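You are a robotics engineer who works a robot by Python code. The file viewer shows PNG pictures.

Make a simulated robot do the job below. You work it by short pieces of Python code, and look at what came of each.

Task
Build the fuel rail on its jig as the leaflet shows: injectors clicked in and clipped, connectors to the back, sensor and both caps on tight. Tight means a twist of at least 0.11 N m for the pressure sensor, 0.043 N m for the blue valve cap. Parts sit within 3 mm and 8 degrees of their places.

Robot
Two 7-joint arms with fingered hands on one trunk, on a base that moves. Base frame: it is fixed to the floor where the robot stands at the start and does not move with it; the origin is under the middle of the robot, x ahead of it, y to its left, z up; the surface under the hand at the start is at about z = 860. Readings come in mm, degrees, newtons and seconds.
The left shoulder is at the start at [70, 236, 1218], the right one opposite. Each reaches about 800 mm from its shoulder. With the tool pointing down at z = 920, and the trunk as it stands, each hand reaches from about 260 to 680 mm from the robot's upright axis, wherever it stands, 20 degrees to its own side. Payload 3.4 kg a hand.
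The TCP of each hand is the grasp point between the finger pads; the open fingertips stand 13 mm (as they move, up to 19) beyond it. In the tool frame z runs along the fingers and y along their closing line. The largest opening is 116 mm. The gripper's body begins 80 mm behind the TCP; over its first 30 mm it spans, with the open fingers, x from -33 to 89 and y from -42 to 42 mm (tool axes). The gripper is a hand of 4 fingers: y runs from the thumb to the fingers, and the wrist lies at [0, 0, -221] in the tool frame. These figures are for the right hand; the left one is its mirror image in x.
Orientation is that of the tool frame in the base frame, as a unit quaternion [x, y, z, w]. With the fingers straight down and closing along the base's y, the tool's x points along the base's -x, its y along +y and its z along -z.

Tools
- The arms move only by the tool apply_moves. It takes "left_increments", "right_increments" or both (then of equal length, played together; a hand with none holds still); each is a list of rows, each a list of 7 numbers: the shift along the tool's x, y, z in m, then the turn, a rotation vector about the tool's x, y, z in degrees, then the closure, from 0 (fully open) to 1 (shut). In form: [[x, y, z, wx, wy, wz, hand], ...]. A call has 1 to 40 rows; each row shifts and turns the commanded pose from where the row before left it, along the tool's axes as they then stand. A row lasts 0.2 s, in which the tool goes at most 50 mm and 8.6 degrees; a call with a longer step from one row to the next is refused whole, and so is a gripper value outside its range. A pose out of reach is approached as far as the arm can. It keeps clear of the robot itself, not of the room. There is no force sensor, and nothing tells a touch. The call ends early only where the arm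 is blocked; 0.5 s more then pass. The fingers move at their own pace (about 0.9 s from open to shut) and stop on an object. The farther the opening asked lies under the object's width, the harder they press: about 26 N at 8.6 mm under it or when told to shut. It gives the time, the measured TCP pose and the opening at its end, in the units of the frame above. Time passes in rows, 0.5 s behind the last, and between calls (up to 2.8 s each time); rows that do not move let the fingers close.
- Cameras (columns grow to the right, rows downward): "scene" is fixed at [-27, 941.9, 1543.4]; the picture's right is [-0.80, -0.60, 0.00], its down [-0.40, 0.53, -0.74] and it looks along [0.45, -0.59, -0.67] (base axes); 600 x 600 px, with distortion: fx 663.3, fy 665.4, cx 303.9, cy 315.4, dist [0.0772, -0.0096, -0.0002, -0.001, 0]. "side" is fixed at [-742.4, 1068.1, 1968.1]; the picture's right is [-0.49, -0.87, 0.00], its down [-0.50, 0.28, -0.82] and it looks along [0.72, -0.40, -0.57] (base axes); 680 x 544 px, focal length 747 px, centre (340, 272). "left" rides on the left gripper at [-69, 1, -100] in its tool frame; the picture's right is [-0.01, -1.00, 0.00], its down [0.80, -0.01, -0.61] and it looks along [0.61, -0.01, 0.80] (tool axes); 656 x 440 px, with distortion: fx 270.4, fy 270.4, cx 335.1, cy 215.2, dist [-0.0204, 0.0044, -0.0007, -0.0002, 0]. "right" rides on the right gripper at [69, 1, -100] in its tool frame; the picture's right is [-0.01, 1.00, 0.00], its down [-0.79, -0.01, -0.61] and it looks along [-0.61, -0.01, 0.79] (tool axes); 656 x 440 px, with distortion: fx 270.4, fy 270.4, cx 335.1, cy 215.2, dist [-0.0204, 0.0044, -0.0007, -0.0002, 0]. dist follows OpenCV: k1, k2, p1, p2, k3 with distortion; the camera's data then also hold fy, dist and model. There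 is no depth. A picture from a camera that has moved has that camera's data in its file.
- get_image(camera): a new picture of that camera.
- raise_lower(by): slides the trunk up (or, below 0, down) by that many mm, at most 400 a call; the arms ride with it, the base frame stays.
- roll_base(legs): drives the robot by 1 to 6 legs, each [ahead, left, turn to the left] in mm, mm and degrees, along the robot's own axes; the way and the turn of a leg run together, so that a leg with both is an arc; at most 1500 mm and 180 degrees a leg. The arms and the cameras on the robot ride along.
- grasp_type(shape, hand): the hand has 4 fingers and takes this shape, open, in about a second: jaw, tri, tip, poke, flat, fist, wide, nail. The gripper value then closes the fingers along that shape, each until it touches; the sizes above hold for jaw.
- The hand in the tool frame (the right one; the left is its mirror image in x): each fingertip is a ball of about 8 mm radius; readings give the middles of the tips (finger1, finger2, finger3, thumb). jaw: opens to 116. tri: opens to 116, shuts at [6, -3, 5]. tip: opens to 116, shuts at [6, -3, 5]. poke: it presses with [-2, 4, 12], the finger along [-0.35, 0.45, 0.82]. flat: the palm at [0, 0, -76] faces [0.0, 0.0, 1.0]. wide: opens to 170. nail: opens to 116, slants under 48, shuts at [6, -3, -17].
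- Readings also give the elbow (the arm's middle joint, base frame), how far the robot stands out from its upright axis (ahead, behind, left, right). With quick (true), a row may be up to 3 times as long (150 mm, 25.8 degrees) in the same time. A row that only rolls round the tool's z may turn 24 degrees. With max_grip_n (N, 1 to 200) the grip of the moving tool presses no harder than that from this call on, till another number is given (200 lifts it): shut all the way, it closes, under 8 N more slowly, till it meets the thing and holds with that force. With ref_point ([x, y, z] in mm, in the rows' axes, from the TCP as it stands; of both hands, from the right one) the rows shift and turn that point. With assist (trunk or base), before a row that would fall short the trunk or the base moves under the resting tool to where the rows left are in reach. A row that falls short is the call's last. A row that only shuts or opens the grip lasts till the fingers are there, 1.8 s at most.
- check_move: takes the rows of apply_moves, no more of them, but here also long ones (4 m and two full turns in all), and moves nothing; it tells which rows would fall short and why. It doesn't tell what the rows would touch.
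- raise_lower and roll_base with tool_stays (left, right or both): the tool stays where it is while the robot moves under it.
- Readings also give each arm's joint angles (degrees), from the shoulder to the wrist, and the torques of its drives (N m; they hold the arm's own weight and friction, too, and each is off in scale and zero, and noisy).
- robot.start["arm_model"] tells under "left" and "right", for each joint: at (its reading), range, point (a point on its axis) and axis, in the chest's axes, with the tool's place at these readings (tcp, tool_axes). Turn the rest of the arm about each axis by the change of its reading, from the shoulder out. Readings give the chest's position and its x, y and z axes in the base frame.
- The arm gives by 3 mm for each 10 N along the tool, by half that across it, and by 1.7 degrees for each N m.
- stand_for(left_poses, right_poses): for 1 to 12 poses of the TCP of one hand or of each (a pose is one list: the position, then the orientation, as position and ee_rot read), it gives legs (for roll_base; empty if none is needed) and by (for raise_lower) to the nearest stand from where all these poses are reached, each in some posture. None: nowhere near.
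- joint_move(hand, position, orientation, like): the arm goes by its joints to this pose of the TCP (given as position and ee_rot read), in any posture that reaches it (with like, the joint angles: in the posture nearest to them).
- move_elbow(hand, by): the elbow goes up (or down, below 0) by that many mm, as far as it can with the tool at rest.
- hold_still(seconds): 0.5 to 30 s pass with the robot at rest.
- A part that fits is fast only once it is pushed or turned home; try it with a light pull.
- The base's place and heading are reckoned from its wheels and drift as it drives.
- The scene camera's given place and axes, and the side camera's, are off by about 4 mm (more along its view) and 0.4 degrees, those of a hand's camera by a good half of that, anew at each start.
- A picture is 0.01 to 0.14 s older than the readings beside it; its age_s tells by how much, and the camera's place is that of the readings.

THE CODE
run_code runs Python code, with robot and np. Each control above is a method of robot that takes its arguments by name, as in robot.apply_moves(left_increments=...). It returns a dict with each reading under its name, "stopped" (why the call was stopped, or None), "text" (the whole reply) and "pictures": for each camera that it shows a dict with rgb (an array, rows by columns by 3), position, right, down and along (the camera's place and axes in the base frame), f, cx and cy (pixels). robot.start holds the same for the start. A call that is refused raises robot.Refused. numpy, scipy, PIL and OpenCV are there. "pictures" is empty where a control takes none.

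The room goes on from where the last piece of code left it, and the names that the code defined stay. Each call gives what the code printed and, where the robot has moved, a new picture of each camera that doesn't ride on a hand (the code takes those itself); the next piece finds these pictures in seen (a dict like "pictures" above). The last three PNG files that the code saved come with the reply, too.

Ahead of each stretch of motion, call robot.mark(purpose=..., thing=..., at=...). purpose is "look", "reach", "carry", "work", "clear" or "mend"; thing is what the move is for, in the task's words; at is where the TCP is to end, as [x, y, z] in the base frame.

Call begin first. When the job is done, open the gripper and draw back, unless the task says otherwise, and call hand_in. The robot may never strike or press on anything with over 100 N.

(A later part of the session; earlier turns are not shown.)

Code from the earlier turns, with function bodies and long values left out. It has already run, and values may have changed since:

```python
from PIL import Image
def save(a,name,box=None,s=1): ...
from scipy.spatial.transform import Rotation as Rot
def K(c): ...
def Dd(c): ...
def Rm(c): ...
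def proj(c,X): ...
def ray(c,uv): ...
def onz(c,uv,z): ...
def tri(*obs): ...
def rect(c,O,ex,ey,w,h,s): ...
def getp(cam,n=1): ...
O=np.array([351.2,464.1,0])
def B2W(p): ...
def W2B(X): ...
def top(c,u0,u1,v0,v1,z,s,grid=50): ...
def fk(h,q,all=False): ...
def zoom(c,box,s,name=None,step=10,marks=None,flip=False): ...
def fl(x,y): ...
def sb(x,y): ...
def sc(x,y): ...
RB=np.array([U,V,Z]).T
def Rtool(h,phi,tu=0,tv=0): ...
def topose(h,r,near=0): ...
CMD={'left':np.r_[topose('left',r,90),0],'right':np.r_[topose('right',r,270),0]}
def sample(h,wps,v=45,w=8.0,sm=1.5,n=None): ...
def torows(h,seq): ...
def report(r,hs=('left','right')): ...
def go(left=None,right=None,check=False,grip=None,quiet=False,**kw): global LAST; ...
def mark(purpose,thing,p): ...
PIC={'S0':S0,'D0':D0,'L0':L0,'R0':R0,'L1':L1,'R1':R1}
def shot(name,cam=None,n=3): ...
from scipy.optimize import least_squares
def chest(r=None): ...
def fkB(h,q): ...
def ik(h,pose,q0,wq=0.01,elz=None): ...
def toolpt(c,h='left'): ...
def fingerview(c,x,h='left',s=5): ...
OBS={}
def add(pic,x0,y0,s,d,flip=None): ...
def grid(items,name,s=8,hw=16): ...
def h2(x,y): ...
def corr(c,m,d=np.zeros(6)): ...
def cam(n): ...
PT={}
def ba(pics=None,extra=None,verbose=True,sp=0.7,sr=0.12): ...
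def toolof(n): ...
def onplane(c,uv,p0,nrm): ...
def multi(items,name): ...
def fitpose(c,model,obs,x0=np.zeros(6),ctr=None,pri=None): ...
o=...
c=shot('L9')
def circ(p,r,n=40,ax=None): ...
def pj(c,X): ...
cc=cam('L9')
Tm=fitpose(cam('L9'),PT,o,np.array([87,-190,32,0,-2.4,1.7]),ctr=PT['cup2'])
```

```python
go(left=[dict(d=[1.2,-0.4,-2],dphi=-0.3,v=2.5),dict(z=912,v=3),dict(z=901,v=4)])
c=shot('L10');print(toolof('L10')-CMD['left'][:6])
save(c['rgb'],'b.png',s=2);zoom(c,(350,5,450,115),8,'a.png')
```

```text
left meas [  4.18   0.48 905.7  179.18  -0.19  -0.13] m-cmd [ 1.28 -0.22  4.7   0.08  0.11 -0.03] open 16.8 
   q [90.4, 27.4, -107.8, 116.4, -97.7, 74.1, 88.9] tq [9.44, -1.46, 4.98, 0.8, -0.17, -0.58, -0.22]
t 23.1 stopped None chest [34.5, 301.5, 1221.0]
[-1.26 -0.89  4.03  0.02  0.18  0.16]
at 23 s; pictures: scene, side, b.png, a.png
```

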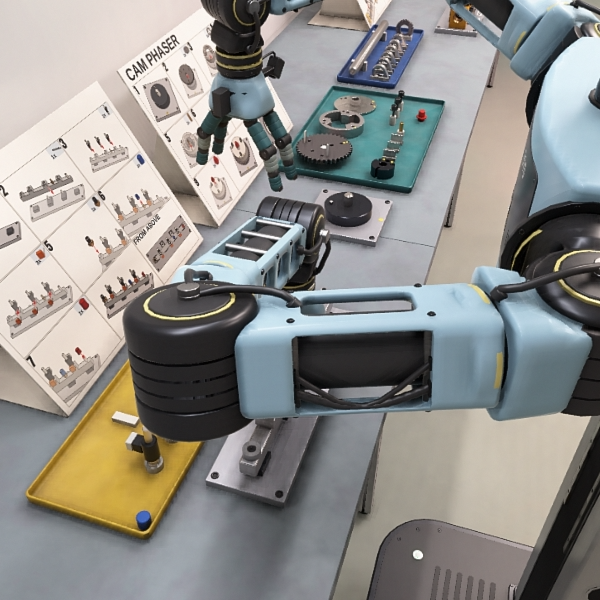

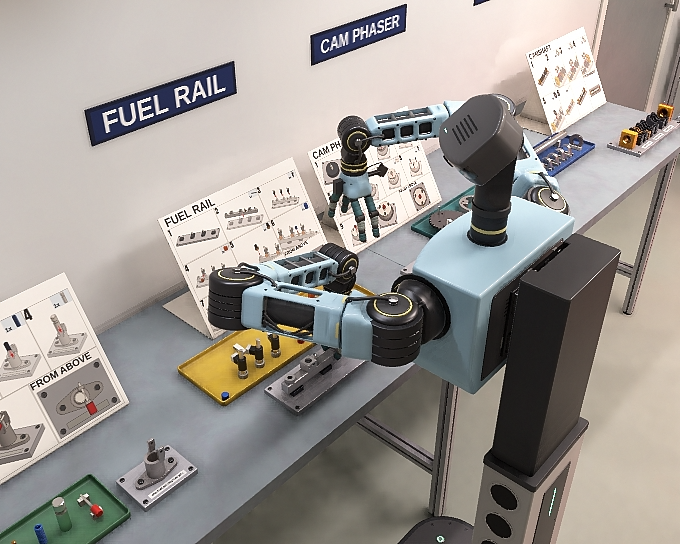

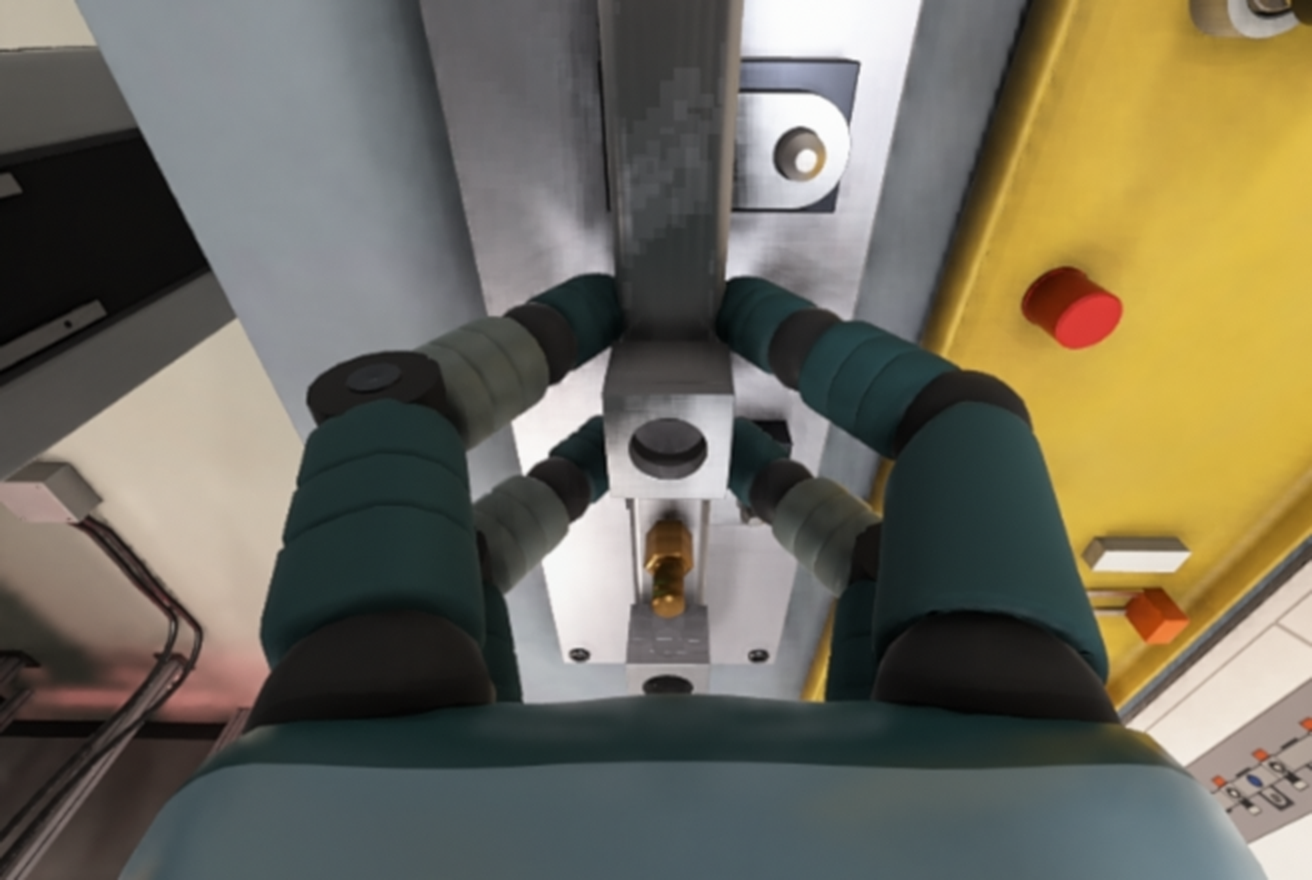

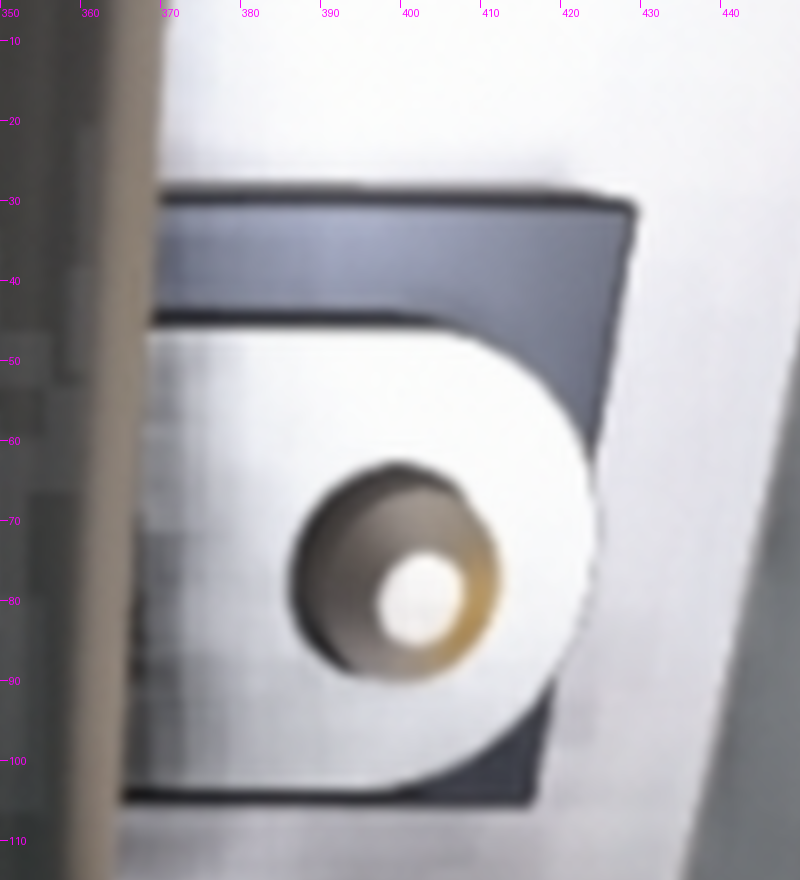

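```python
mark('clear','fuel rail',[2,0,975])
go(left=[dict(d=[0,0,2.5],o=36,n=2)],sm=0.5,quiet=True)
go(left=[dict(d=[0,0,2],n=1),dict(z=950,v=25)],quiet=True)
c=shot('L11');save(c['rgb'],'a.png',s=2)
mark('reach','injector',[-72,118,925])
go(left=[dict(p=[-5,10,985],phi=195,o=70),dict(p=[-60,90,1010],phi=245,o=116)])
r=robot.grasp_type(shape='tri',hand='left');LAST=r;CMD['left'][6]=0
print(r['left_fingertips'],r['left_grip_width'])
c=shot('L12');save(c['rgb'],'b.png',s=2)
```

```text
left meas [ -60.99   91.12 1010.2   244.9    -0.26   -0.02] m-cmd [-0.99  1.12  0.2  -0.1   0.04  0.08] open 115.2 
   q [100.7, 37.2, -99.8, 105.7, -82.5, 84.4, 132.1] tq [11.76, -0.41, 5.33, 0.05, -0.06, -0.03, -0.12]
t 28.6 stopped None chest [35.0, 302.6, 1219.5]
[[-18.6, 65.7, 5.0], [18.6, 66.4, 4.7], [18.9, -65.3, 5.0], [-19.4, -66.5, 4.1]] 115.3
at 29 s; pictures: scene, side, a.png, b.png
```

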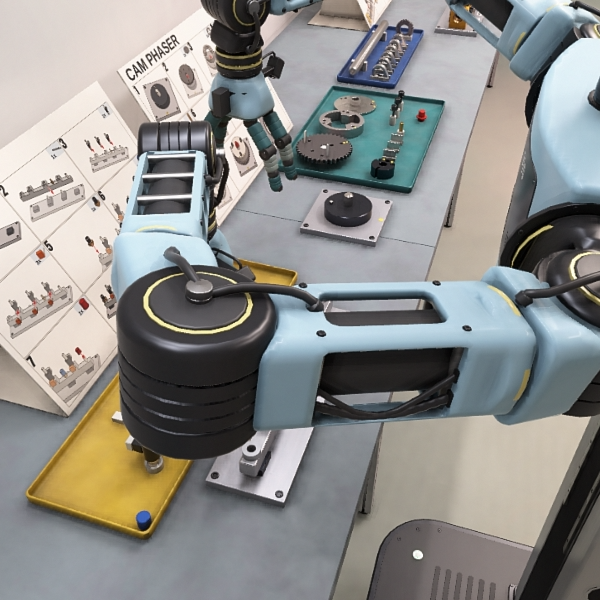

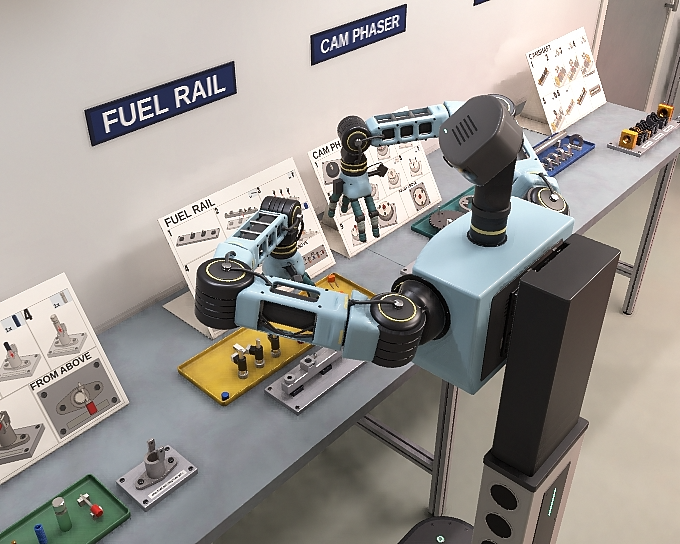

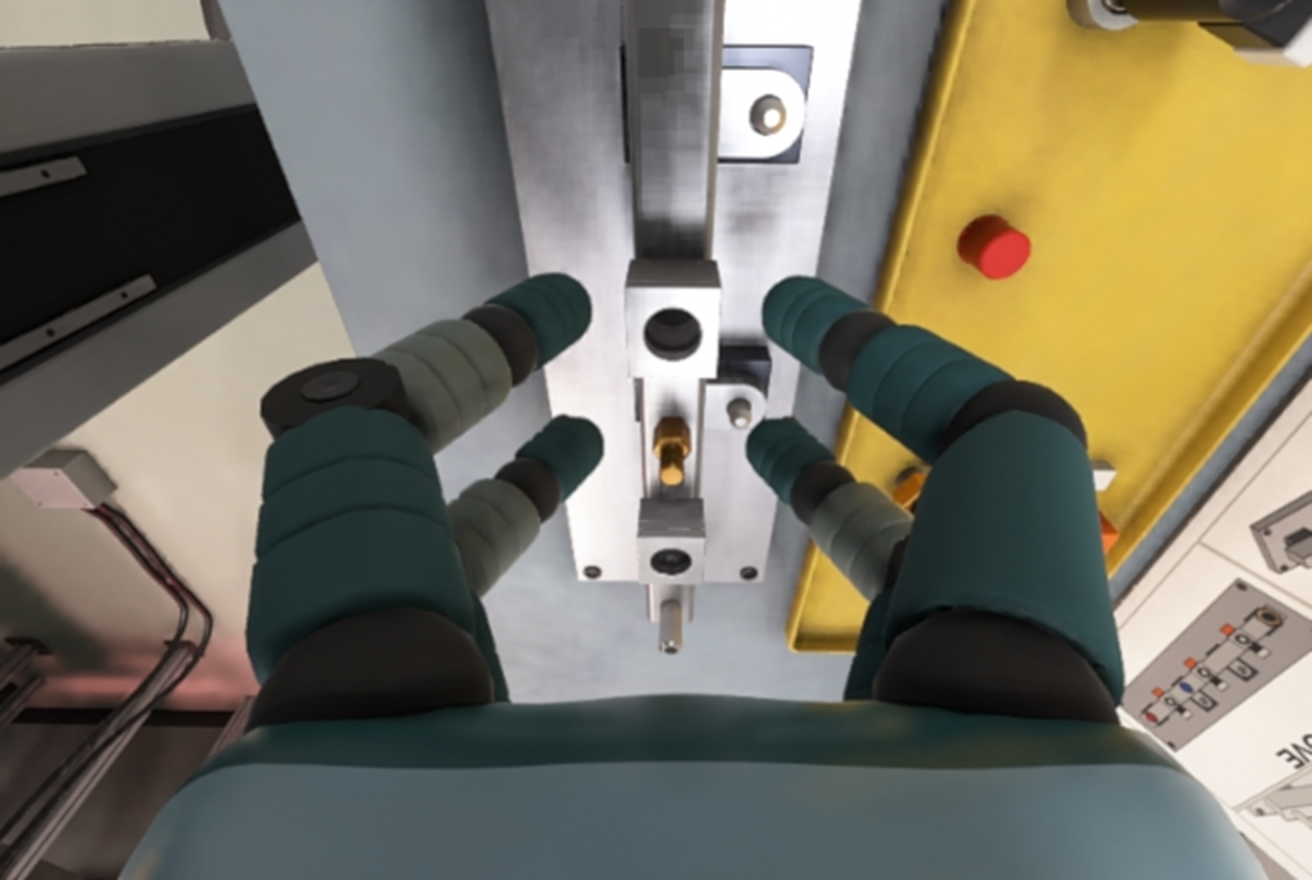

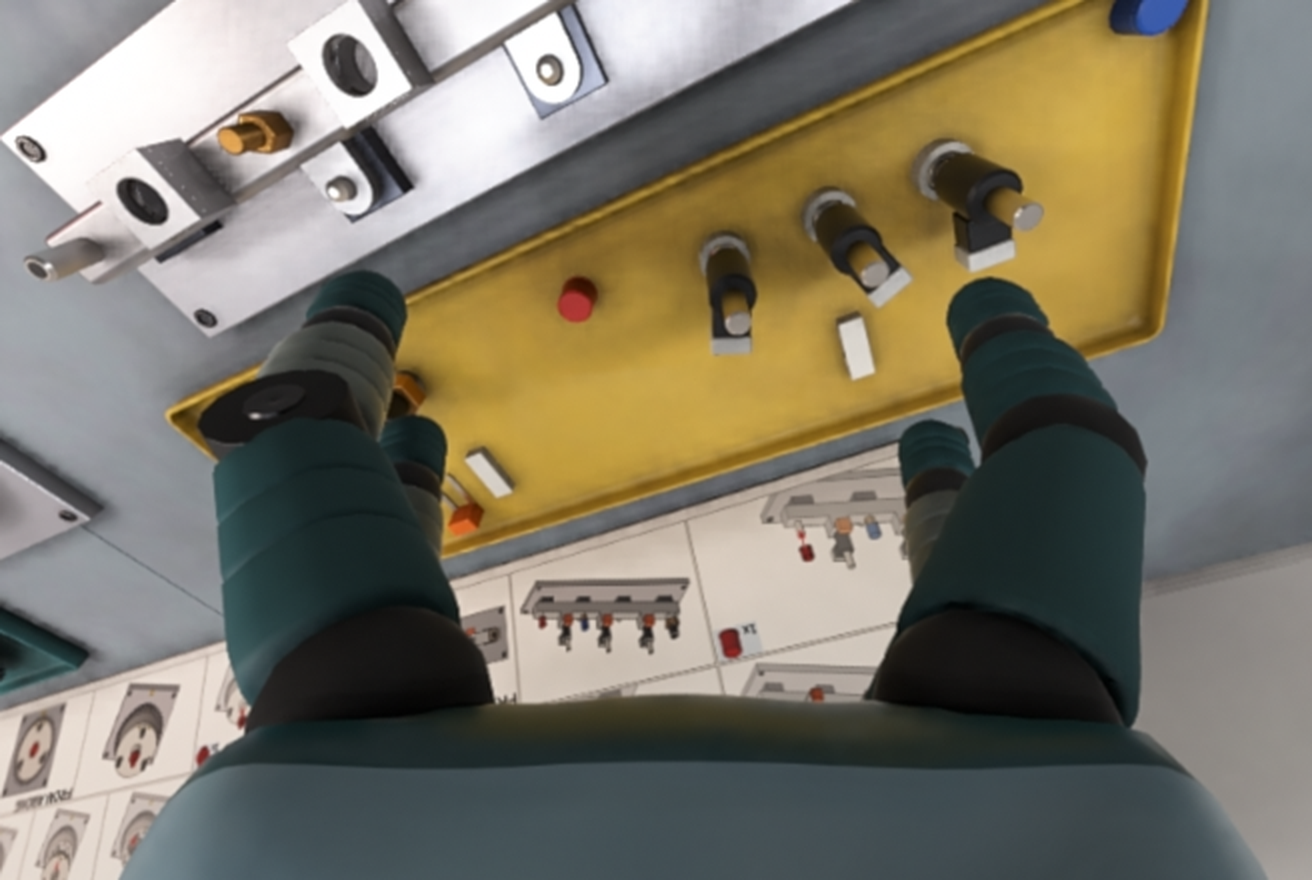

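```python
go(left=[dict(p=[-70,112,975],phi=240,o=28,n=5)])
print(LAST['left_fingertips'])
c=shot('L13');save(c['rgb'],'a.png',s=2)
zoom(PIC['L12'],(0,0,320,175),4.5,'b.png');zoom(PIC['L12'],(270,0,600,195),4.5,'c.png')
```

```text
left meas [-69.14 112.17 974.   240.18  -0.16   0.2 ] m-cmd [ 0.86  0.17 -1.    0.18  0.14  0.3 ] open 27.7 
   q [96.8, 36.1, -101.9, 100.5, -86.1, 81.3, 123.4] tq [12.27, -0.7, 5.79, 0.26, -0.05, 0.04, -0.11]
t 31.4 stopped None chest [35.1, 302.6, 1219.5]
[[-19.7, 20.4, 3.3], [19.4, 18.8, 2.1], [19.4, -19.2, 2.1], [-19.1, -17.9, 2.3]]
at 31 s; pictures: scene, side, a.png, b.png, c.png
```

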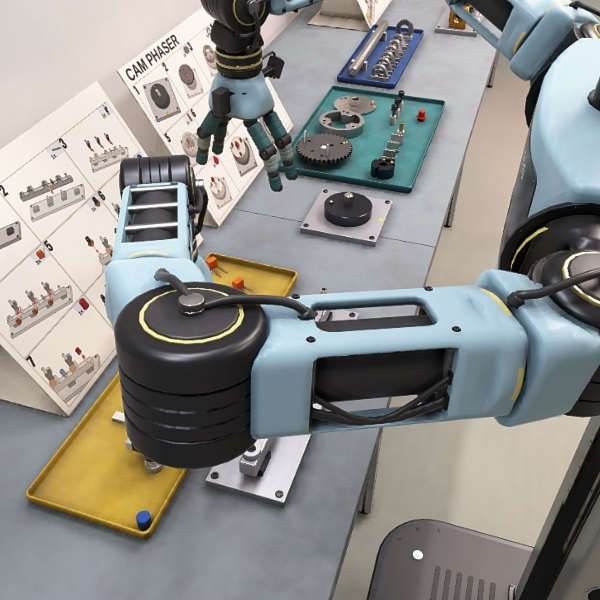

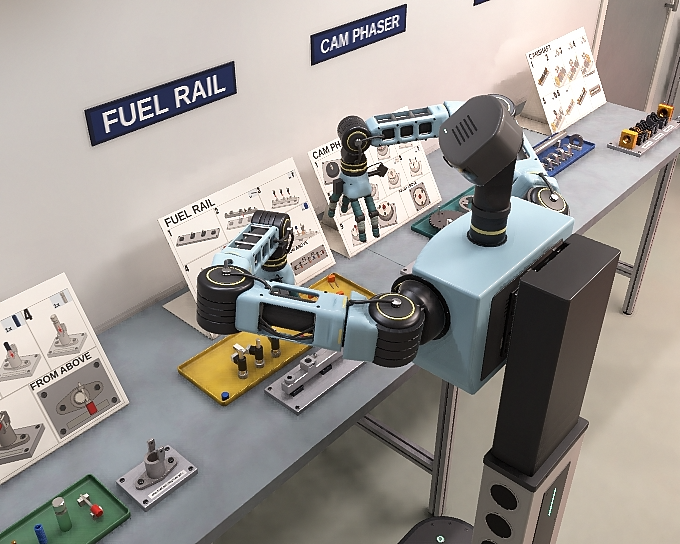

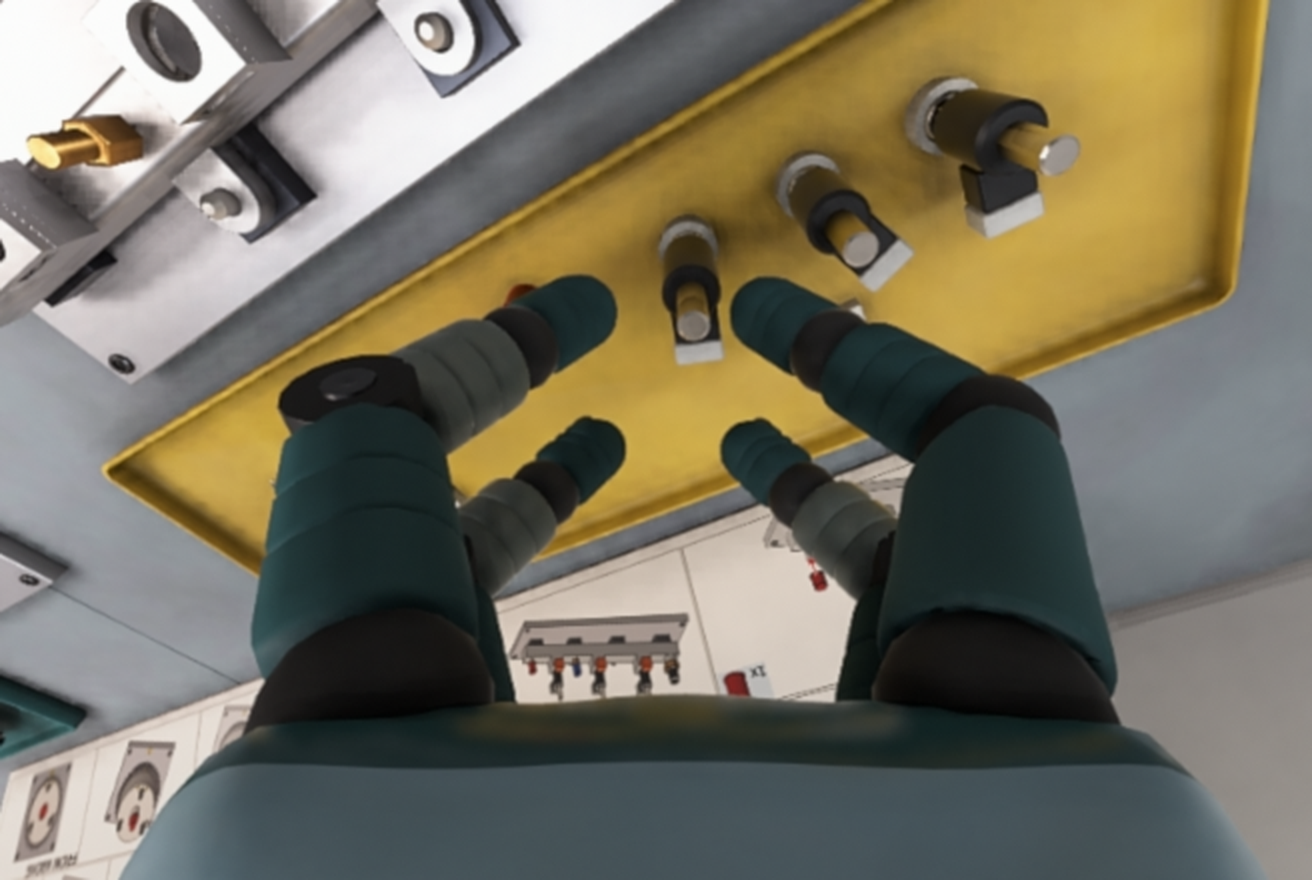

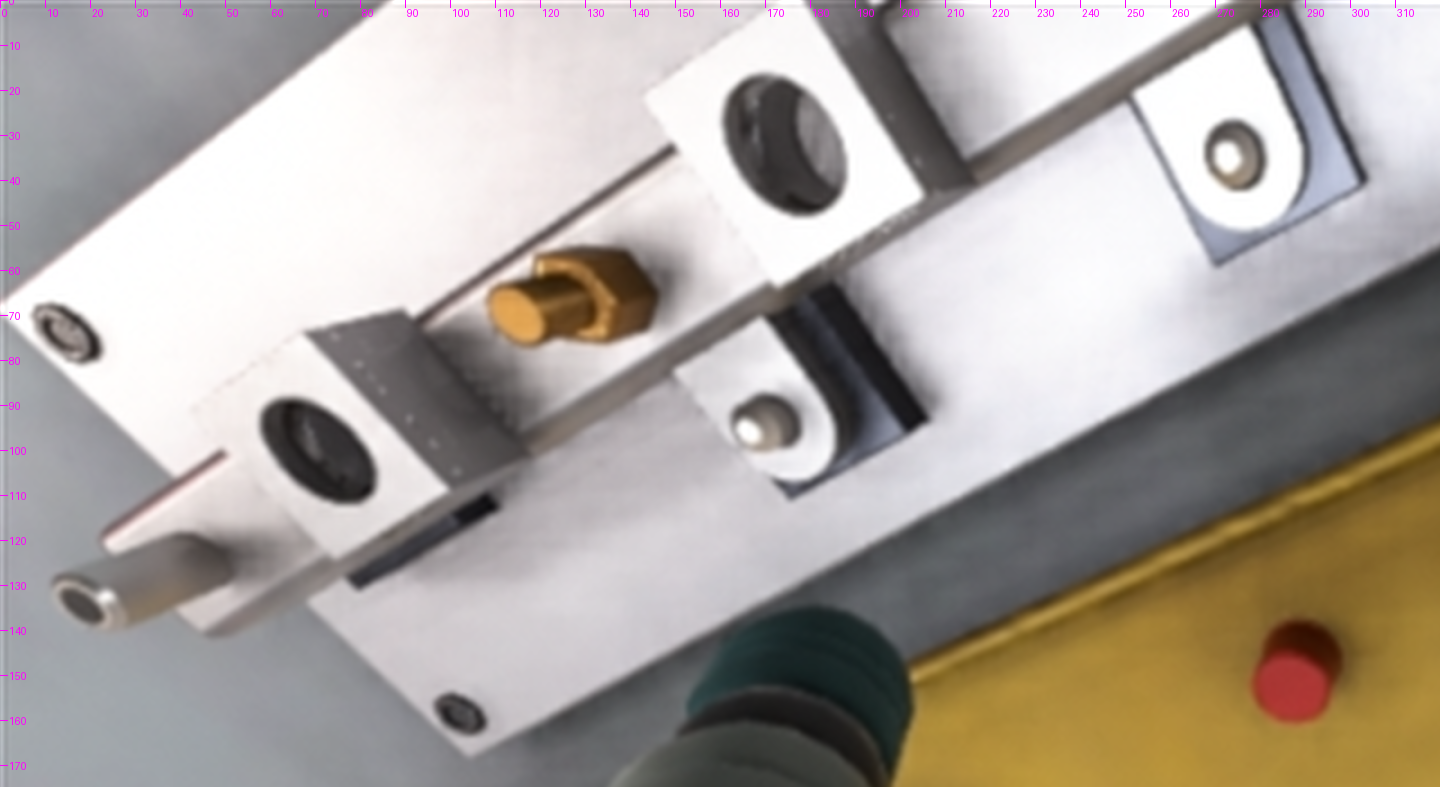

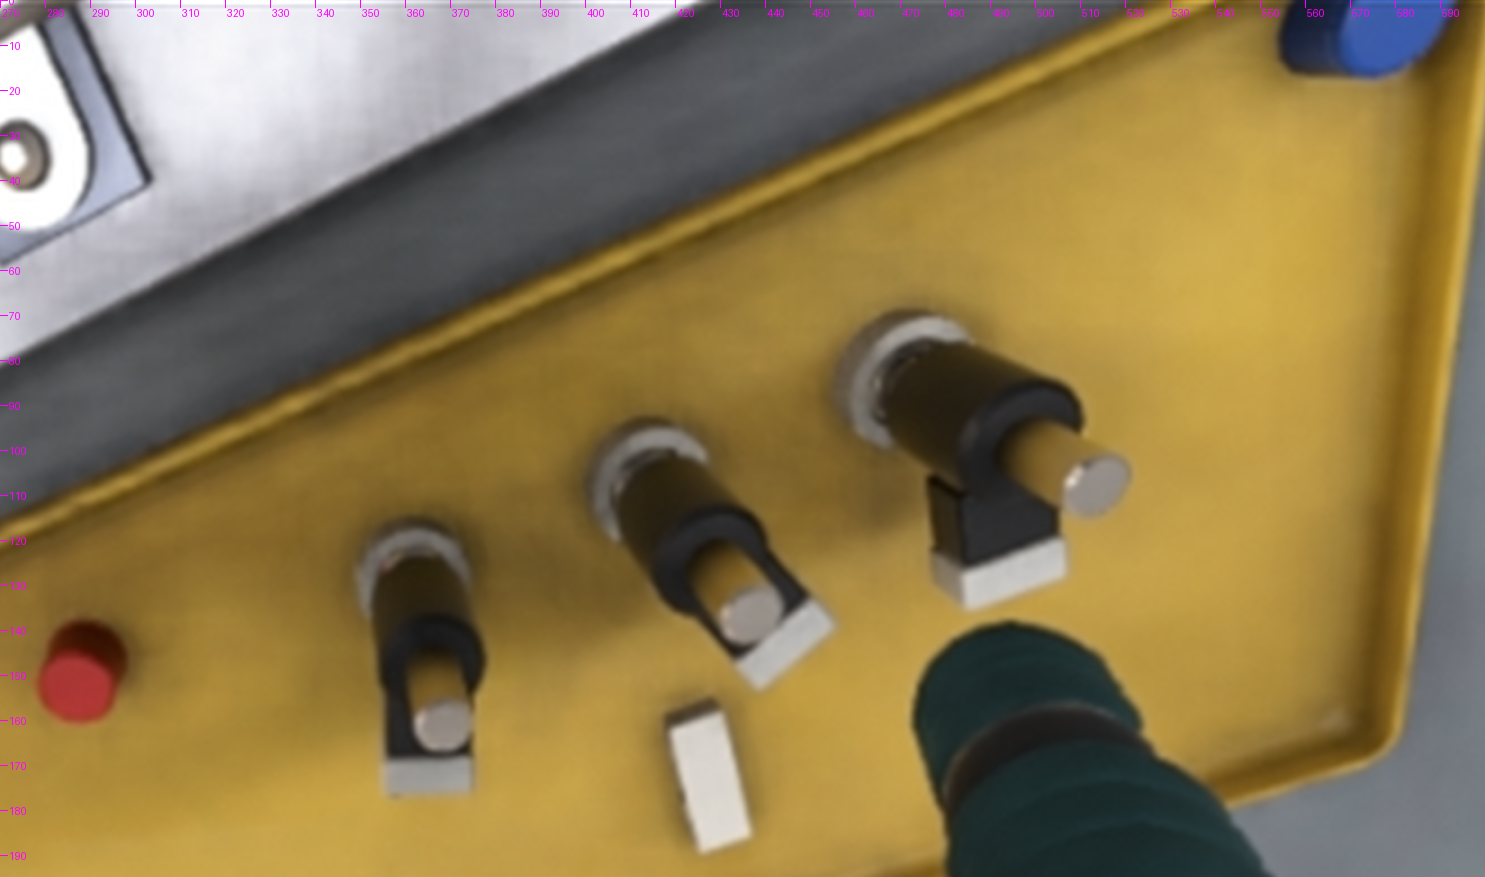

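```python
add('L12',0,0,4.5,dict(sFR=(68,333),sBR=(461,713),jcup2=(785,144),j2FR=(642,94),j2BR=(779,287),j2BL=(927,194),jcup3=(318,451),j3FL=(303,332),j3BL=(449,488),j3BR=(334,559),jvalve=(518,314),jinlet=(82,604),pinL=(1226,158),pinR=(748,431),b2BR=(1216,265),b2BL=(1362,183),b3BR=(792,499),b3BL=(912,430),red=(1291,686)))
add('L12',270,0,4.5,dict(inj3=(444,725),inj2=(750,613),inj1=(1097,485),k3a=(474,758),k3b=(473,794),k3c=(386,796),k3d=(384,760),k2a=(811,596),k2b=(836,625),k2c=(759,690),k2d=(735,659),k1a=(1060,538),k1b=(1067,577),k1c=(968,608),k1d=(963,571)))
OBS['L10']=dict(pinL=(402.6,79.8),b2BL=(429.5,31),b2BR=(416.5,105.5),red=h2(1088,320),sFR=h2(579,654.5),sBR=h2(757.5,655))
zoom(PIC['L11'],(280,10,420,335),4,'a.png')
multi([('L13',(0,0,270,200),3.6),('L13',(320,30,545,195),3.2)],'b.png')
zoom(PIC['L13'],(320,30,545,195),6,'c.png')
```

```text
L13 (0, 0, 270, 200) 3.6 (972, 720)
L13 (320, 30, 545, 195) 3.2 (720, 528)
at 31 s; pictures: a.png, b.png, c.png
```

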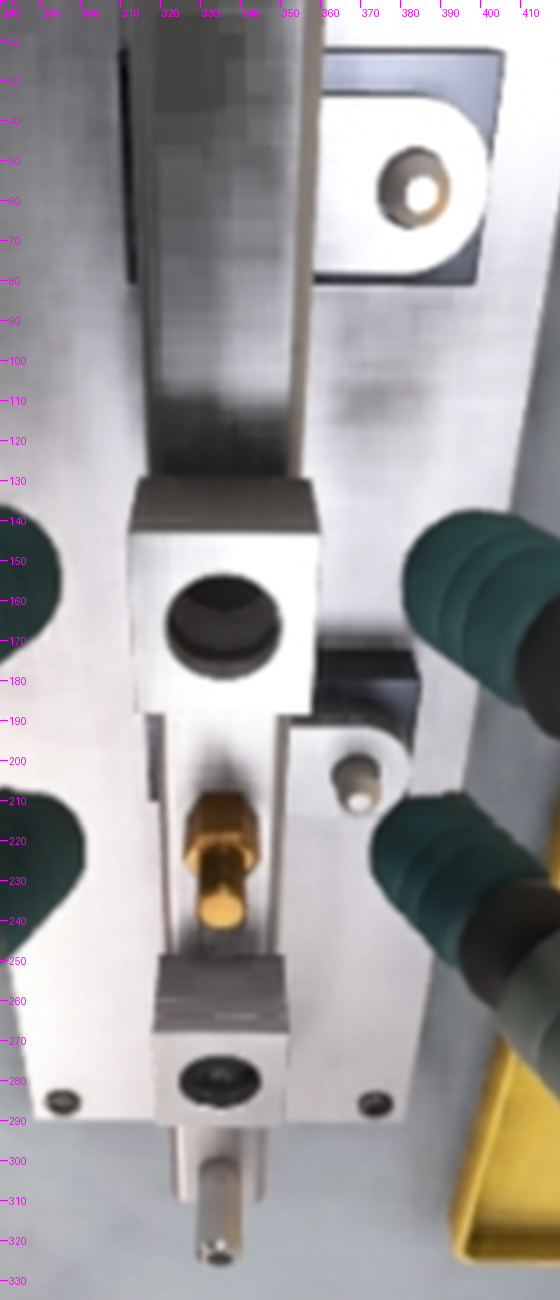

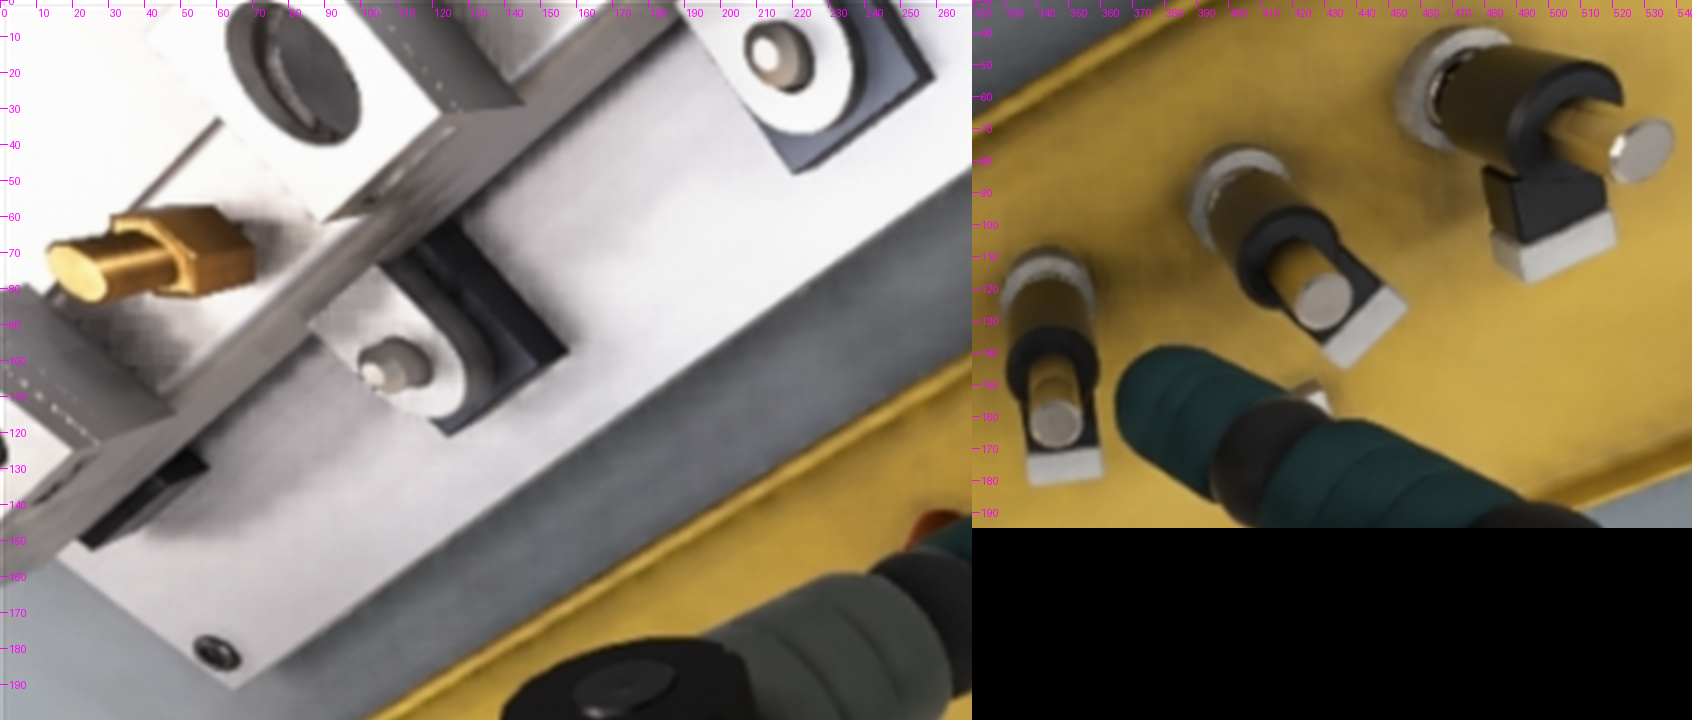

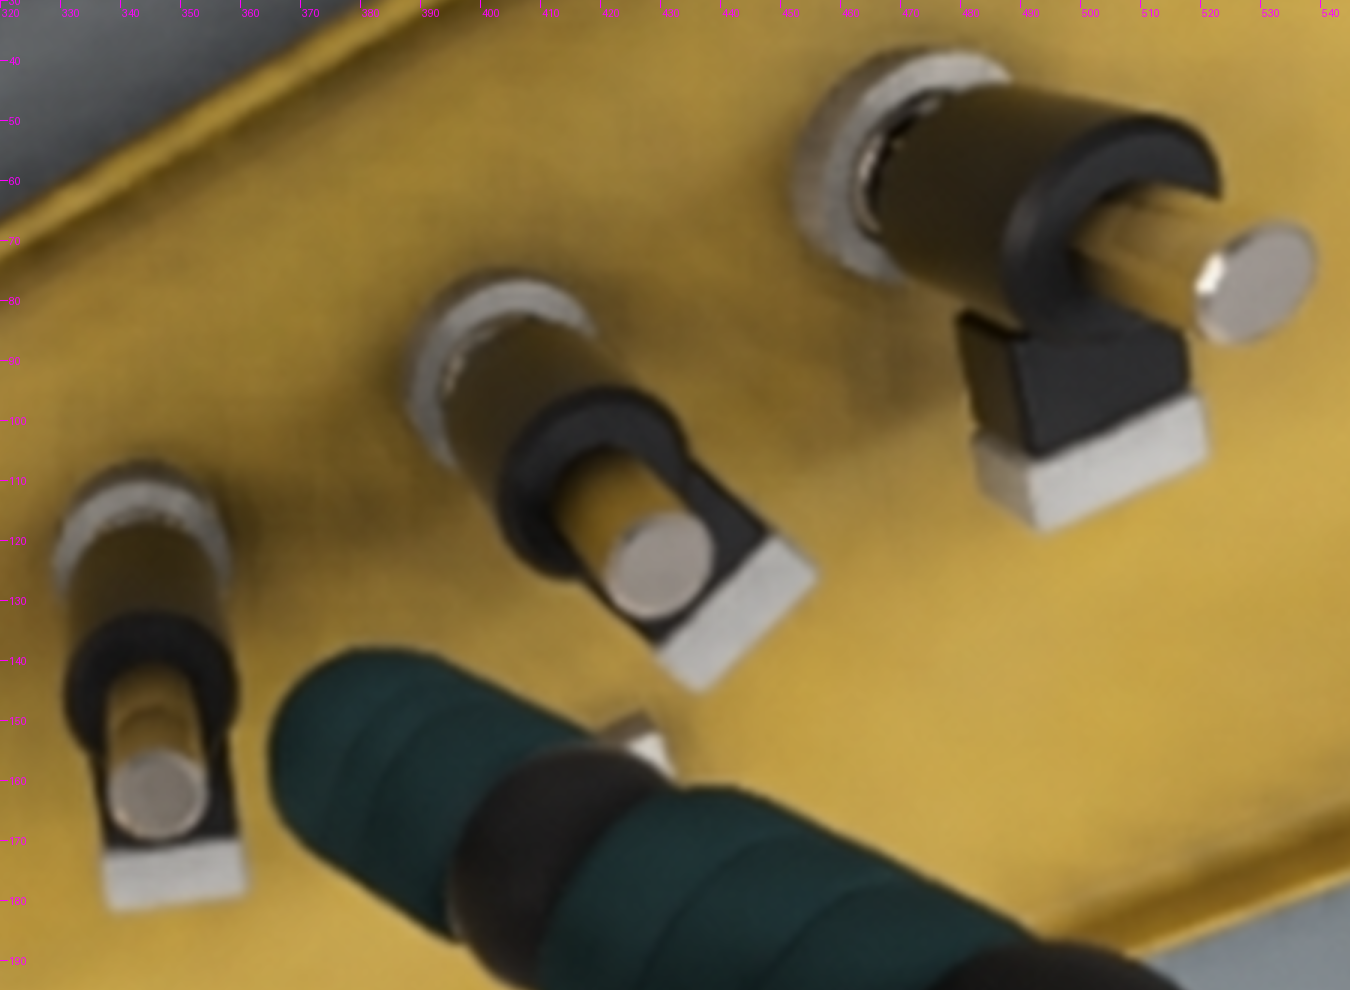

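```python
add('L11',280,10,4,dict(pinL=(422,193),pinR=(360,801),b2BL=(505,51),b2BR=(475,284),jcup2=(224,626),j2FL=(129,532),j2BL=(320,533),j2FR=(136,714),j2BR=(310,714),jvalve=(222,907),jcup3=(220,1081),j3FL=(152,1031),j3BL=(290,1033),j3FR=(157,1124),j3BR=(286,1125),jinlet=(219,1258),sFR=(62,1102),sBR=(376,1104)))
OBS['L11']['red']=h2(1002.5,254)
add('L13',0,0,3.6,dict(pinL=(764,54),pinR=(372,373),b2BR=(794,174),b2BL=(931,79),b3BR=(447,437),b3BL=(556,358),sBR=(217,653),jvalve=(76,271),j2BR=(324,223),j2BL=(444,113),j3BL=(70,454)))
add('L13',320,30,6,dict(inj3=(157,796),inj2=(659,566),inj1=(1259,284),k3a=(240,838),k3b=(248,895),k3c=(106,912),k3d=(100,850),k2a=(776,532),k2b=(821,574),k2c=(703,694),k2d=(657,650),k1a=(1199,390),k1b=(1211,459),k1c=(1043,533),k1d=(1031,462)))
OBS['L4'].pop('pinL')
ba(verbose=['pinL','pinR','b2BL','b2BR','b3BR','sBL','sFL','sBR','sFR','jcup2','jcup3','jvalve','jinlet','j2FL','j2BL','j2FR','j2BR','j3FL','j3BL','j3BR','inj1','inj2','inj3','red']+['k%d%s'%(i,a) for i in (1,2,3) for a in 'abcd'])
def injmodel(p,az,tilt=(0,0),parts=None):
    R=Rot.from_rotvec(np.radians([tilt[0],tilt[1],0])).as_matrix()@Rot.from_euler('z',az,degrees=True).as_matrix()
    out=[circ([0,0,-dz],r) for dz,r in (parts or INJ)]
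    out.append(np.array([[21,8.2,-28],[28.3,8.2,-28],[28.3,-8.2,-28],[21,-8.2,-28],[21,8.2,-28]]))
    return [np.asarray(p)+x@R.T for x in out]
INJ=[(0.5,4.2),(19,4.2),(19,8.7),(52,8.7)]
AZ={}
for i in (1,2,3):
    m=np.mean([PT['k%d%s'%(i,a)] for a in 'abcd'],0)-PT['inj%d'%i];AZ[i]=np.degrees(np.arctan2(m[1],m[0]));print(i,AZ[i],m)
ims=[]
for n,b,s in [('L6',(0,50,230,200),4),('S0',(115,360,210,480),5)]:
    c=cam(n);ims.append(zoom(c,b,s,marks=[pj(c,x) for i in (1,2,3) for x in injmodel(PT['inj%d'%i],AZ[i])]))
def hcat(ims,name):
    G=Image.new('RGB',(sum(i.width for i in ims),max(i.height for i in ims)));x=0
    for im in ims: G.paste(im,(x,0));x+=im.width
    G.save(name)
hcat(ims,'a.png')
```

```text
left [-1.96  2.02  0.5   0.04  0.2  -0.09] +- [0.47 0.94 1.16 0.09 0.08 0.09]
right [ 0.56 -1.58  1.55 -0.04 -0.04 -0.12] +- [1.   1.15 1.27 0.12 0.14 0.12]
scene [ -5.42  -7.44 -10.23  -0.3    0.77   0.01] +- [2.05 2.16 1.84 0.12 0.12 0.13]
L4 rms 0.17 [-0.74  0.88  0.3   0.01  0.03 -0.04] []
L3 rms 0.23 [-0.17  0.29 -0.05 -0.06  0.09 -0.09] [('k1c', [0.1, -0.9])]
L2 rms 0.26 [-0.75  0.74  0.18 -0.08  0.13  0.01] []
R1 rms 0.28 [-0.63 -0.36 -0.25 -0.04  0.09 -0.02] [('c2FL', [-0.1, 0.9]), ('c2FR', [-0.2, 1.0])]
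S0 rms 0.28  [('pinR', [0.8, -0.8])]
R2 rms 0.24 [-0.24  0.66 -0.02  0.11 -0.01  0.04] []
L6 rms 0.24 [ 1.71  0.3  -0.19 -0.04  0.04  0.09] []
L7 rms 0.23 [-0.27 -0.19 -0.74  0.21 -0.12 -0.09] []
L5 rms 0.14 [ 0.39 -1.14  0.79 -0.05 -0.11  0.05] []
L8 rms 0.28 [-0.2   1.24  0.98  0.09 -0.07 -0.01] []
L9 rms 0.49 [ 0.18 -0.67  0.27  0.11 -0.11  0.06] [('red', [0.1, 1.4])]
L12 rms 0.28 [-0.07 -0.    0.1  -0.07  0.11 -0.04] []
L10 rms 0.16 [ 0.49 -0.57 -0.63 -0.12  0.07  0.07] []
L11 rms 0.26 [ 0.3  -0.45 -0.48 -0.02 -0.06  0.09] []
L13 rms 0.69 [-0.18 -0.78 -0.51 -0.07 -0.02 -0.06] [('b3BL', [-2.9, 0.3]), ('b2BL', [-3.7, -0.1]), ('j3BL', [0.2, -0.8])]
inj2 [-121.8  117.7  936.7] [0.5 0.5 1.5]
k2a [-136.9  132.9  909.3] [0.5 0.5 1.5]
k2b [-140.1  139.1  909.9] [0.5 0.5 1.5]
k2c [-125.6  146.   909.7] [0.5 0.5 1.5]
k2d [-122.5  139.   909.3] [0.5 0.5 1.5]
red [ -3.8 105.4 878.8] [0.5 0.5 1.5]
inj1 [-169.7  118.9  937.1] [0.5 0.5 1.5]
inj3 [-73.7 116.2 936.3] [0.5 0.5 1.5]
k1a [-177.1  139.3  909.2] [0.5 0.5 1.5]
k1b [-177.1  146.4  910. ] [0.5 0.5 1.5]
k1c [-160.9  145.8  910. ] [0.5 0.5 1.5]
k1d [-161.1  138.4  909.8] [0.5 0.5 1.5]
k3a [-74.1 137.7 909.4] [0.5 0.5 1.6]
k3b [-71.7 144.8 909.4] [0.5 0.5 1.6]
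k3c [-56.2 138.8 909.2] [0.5 0.5 1.6]
k3d [-58.8 132.  908.2] [0.5 0.5 1.6]
sBL [-164.9   40.6  872.2] [0.6 0.6 1.6]
sFL [-165.4  -41.4  871.9] [0.7 1.1 2. ]
sBR [166.8  38.  871.8] [0.7 0.6 1.6]
sFR [166.2 -43.9 871.9] [0.8 0.7 1.6]
pinL [-44.6  22.7 899.5] [0.5 0.5 1.5]
pinR [ 48.6  21.7 898.7] [0.6 0.5 1.5]
b3BR [ 59.   33.7 884.9] [0.6 0.6 1.6]
b2BL [-58.5  34.2 882.6] [0.5 0.5 1.5]
b2BR [-31.1  34.3 881.8] [0.5 0.5 1.5]
jcup2 [  1.5  -1.8 924.7] [0.9 0.5 2. ]
j2FR [ 15.1 -13.9 923.6] [1.1 0.6 2.2]
j2BR [ 15.3  10.1 923.2] [0.7 0.5 1.6]
j2BL [-10.5  10.1 922.7] [0.6 0.5 1.6]
jcup3 [ 94.3  -2.6 923.3] [1.5 0.6 2. ]
j3FL [ 82.8 -14.6 921.5] [1.6 0.6 2.1]
j3BL [ 79.6   9.7 925.1] [0.9 0.6 1.6]
j3BR [105.3   9.6 925.1] [1.7 0.6 2. ]
jvalve [ 47.3  -2.1 928.3] [0.8 0.6 1.6]
jinlet [147.8  -2.7 926.7] [2.  0.6 2. ]
1 88.40511660849602 [  0.66  23.61 -27.35]
2 113.89117307593008 [ -9.52  21.5  -27.15]
3 68.97233345042586 [  8.48  22.07 -27.29]
at 31 s; pictures: a.png
```

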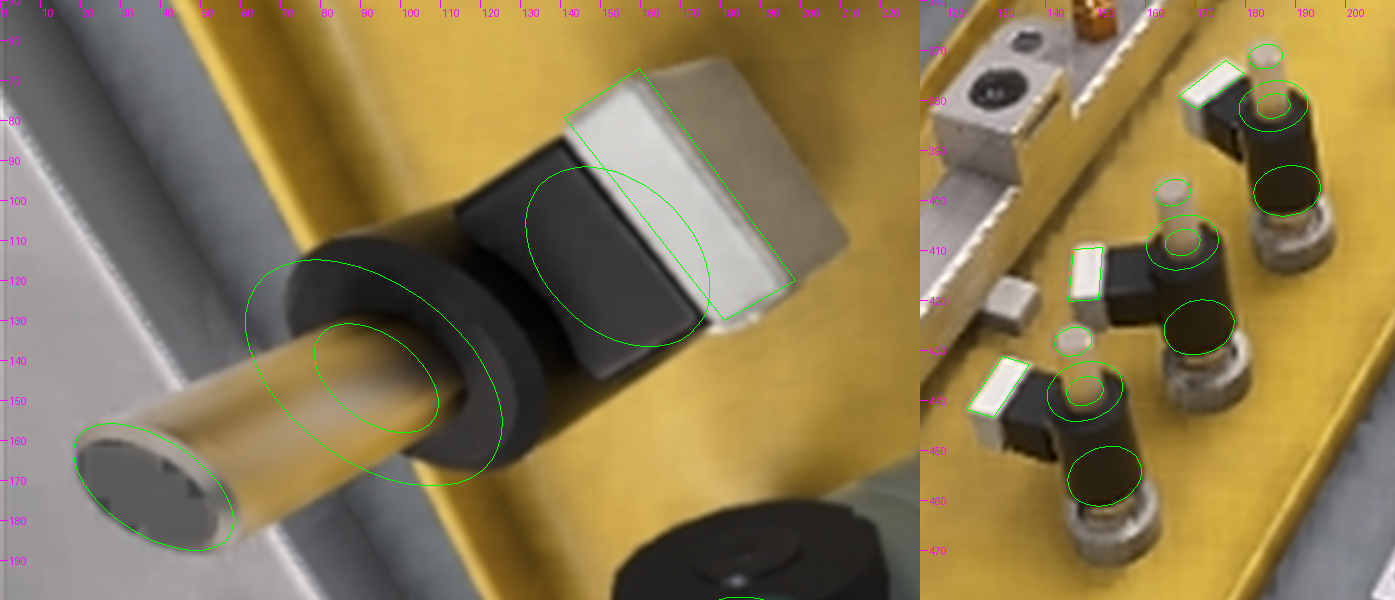

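```python
for k in ['b2BL','b3BL']: OBS['L13'].pop(k)
OBS['L12'].pop('b3BL');OBS['L9'].pop('red')
ba(verbose=['pinL','pinR','jcup2','jcup3','inj1','inj2','inj3'])
def tcp_for(h,p,phi,t=(0,0),off=None):
    off=np.array([-19 if h=='left' else 19,0,4.]) if off is None else np.asarray(off,float)
    return np.asarray(p,float)-Rtool(h,phi,*t)@off
def pinchpt(n):
    h=PIC[n]['cam'];m=toolof(n);return m[:3]+Rtool(h,*m[3:6])@np.array([-19 if h=='left' else 19,0,4.])
phi=240-(90-AZ[3]);g=PT['inj3']-[0,0,12.5]
p=tcp_for('left',g,phi)
go(left=[dict(p=p+[0,0,28],phi=phi,t=[0,0],o=24,v=20),dict(p=p,v=8)])
c=shot('L14');print(pinchpt('L14')-g,LAST['left_fingertips'])
cc=cam('L14');zoom(c,(230,40,450,240),6,'a.png',marks=[pj(cc,x) for x in injmodel(PT['inj3'],AZ[3],parts=[(0.5,4.2),(22,4.2),(22,8.7),(53,8.7)])])
```

```text
left [-1.9   1.97  0.53  0.01  0.19 -0.1 ] +- [0.47 0.94 1.16 0.09 0.08 0.09]
right [ 0.57 -1.53  1.49 -0.04 -0.04 -0.13] +- [1.   1.15 1.27 0.12 0.14 0.12]
scene [ -5.61  -7.43 -10.17  -0.29   0.78   0.  ] +- [2.05 2.16 1.84 0.12 0.12 0.13]
L4 rms 0.16 [-0.75  0.9   0.34  0.01  0.03 -0.04] []
L3 rms 0.23 [-0.15  0.33 -0.04 -0.05  0.08 -0.09] [('k1c', [0.1, -0.8])]
L2 rms 0.26 [-0.71  0.72  0.23 -0.07  0.12  0.01] []
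R1 rms 0.28 [-0.61 -0.34 -0.27 -0.04  0.09 -0.03] [('c2FL', [-0.1, 0.9]), ('c2FR', [-0.2, 1.0])]
S0 rms 0.28  [('pinR', [0.8, -0.7])]
R2 rms 0.24 [-0.23  0.64  0.    0.11 -0.01  0.04] []
L6 rms 0.24 [ 1.65  0.24 -0.17 -0.03  0.05  0.1 ] [('pinR', [0.8, 0.3])]
L7 rms 0.22 [-0.3  -0.19 -0.73  0.21 -0.12 -0.09] []
L5 rms 0.15 [ 0.37 -1.16  0.85 -0.04 -0.11  0.05] []
L8 rms 0.33 [-0.25  1.19  1.03  0.1  -0.08 -0.  ] [('red', [0.1, 0.8])]
L9 rms 0.15 [ 0.37 -0.54 -0.04  0.04 -0.04  0.09] []
L12 rms 0.26 [-0.09  0.    0.18 -0.07  0.11 -0.04] []
L10 rms 0.13 [ 0.45 -0.61 -0.6  -0.11  0.04  0.07] []
L11 rms 0.26 [ 0.23 -0.47 -0.49 -0.02 -0.09  0.08] []
L13 rms 0.23 [-0.16 -0.74 -0.53 -0.06 -0.02 -0.08] []
inj2 [-121.8  117.8  936.8] [0.5 0.5 1.5]
inj1 [-169.7  118.9  937.2] [0.5 0.5 1.5]
inj3 [-73.7 116.3 936.4] [0.5 0.5 1.5]
pinL [-44.6  22.7 899.5] [0.5 0.5 1.5]
pinR [ 48.6  21.7 898.8] [0.6 0.5 1.5]
jcup2 [  1.6  -1.8 924.5] [0.9 0.5 2. ]
jcup3 [ 94.6  -2.6 923.1] [1.6 0.6 2. ]
left meas [-59.84 128.33 928.7  219.04  -0.25   0.04] m-cmd [-0.91  0.13  0.82  0.07 -0.25  0.04] open 24.2 
   q [92.5, 31.7, -104.8, 94.2, -88.8, 76.3, 100.8] tq [12.08, -0.19, 5.4, 0.56, -0.1, -0.02, -0.1]
t 33.5 stopped None chest [34.6, 302.1, 1218.8]
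[-2.08 -1.2   0.35] [[-19.5, 18.9, 4.5], [18.9, 20.2, 4.9], [19.1, -20.1, 5.6], [-19.2, -19.8, 5.1]]
at 33 s; pictures: scene, side, a.png
```

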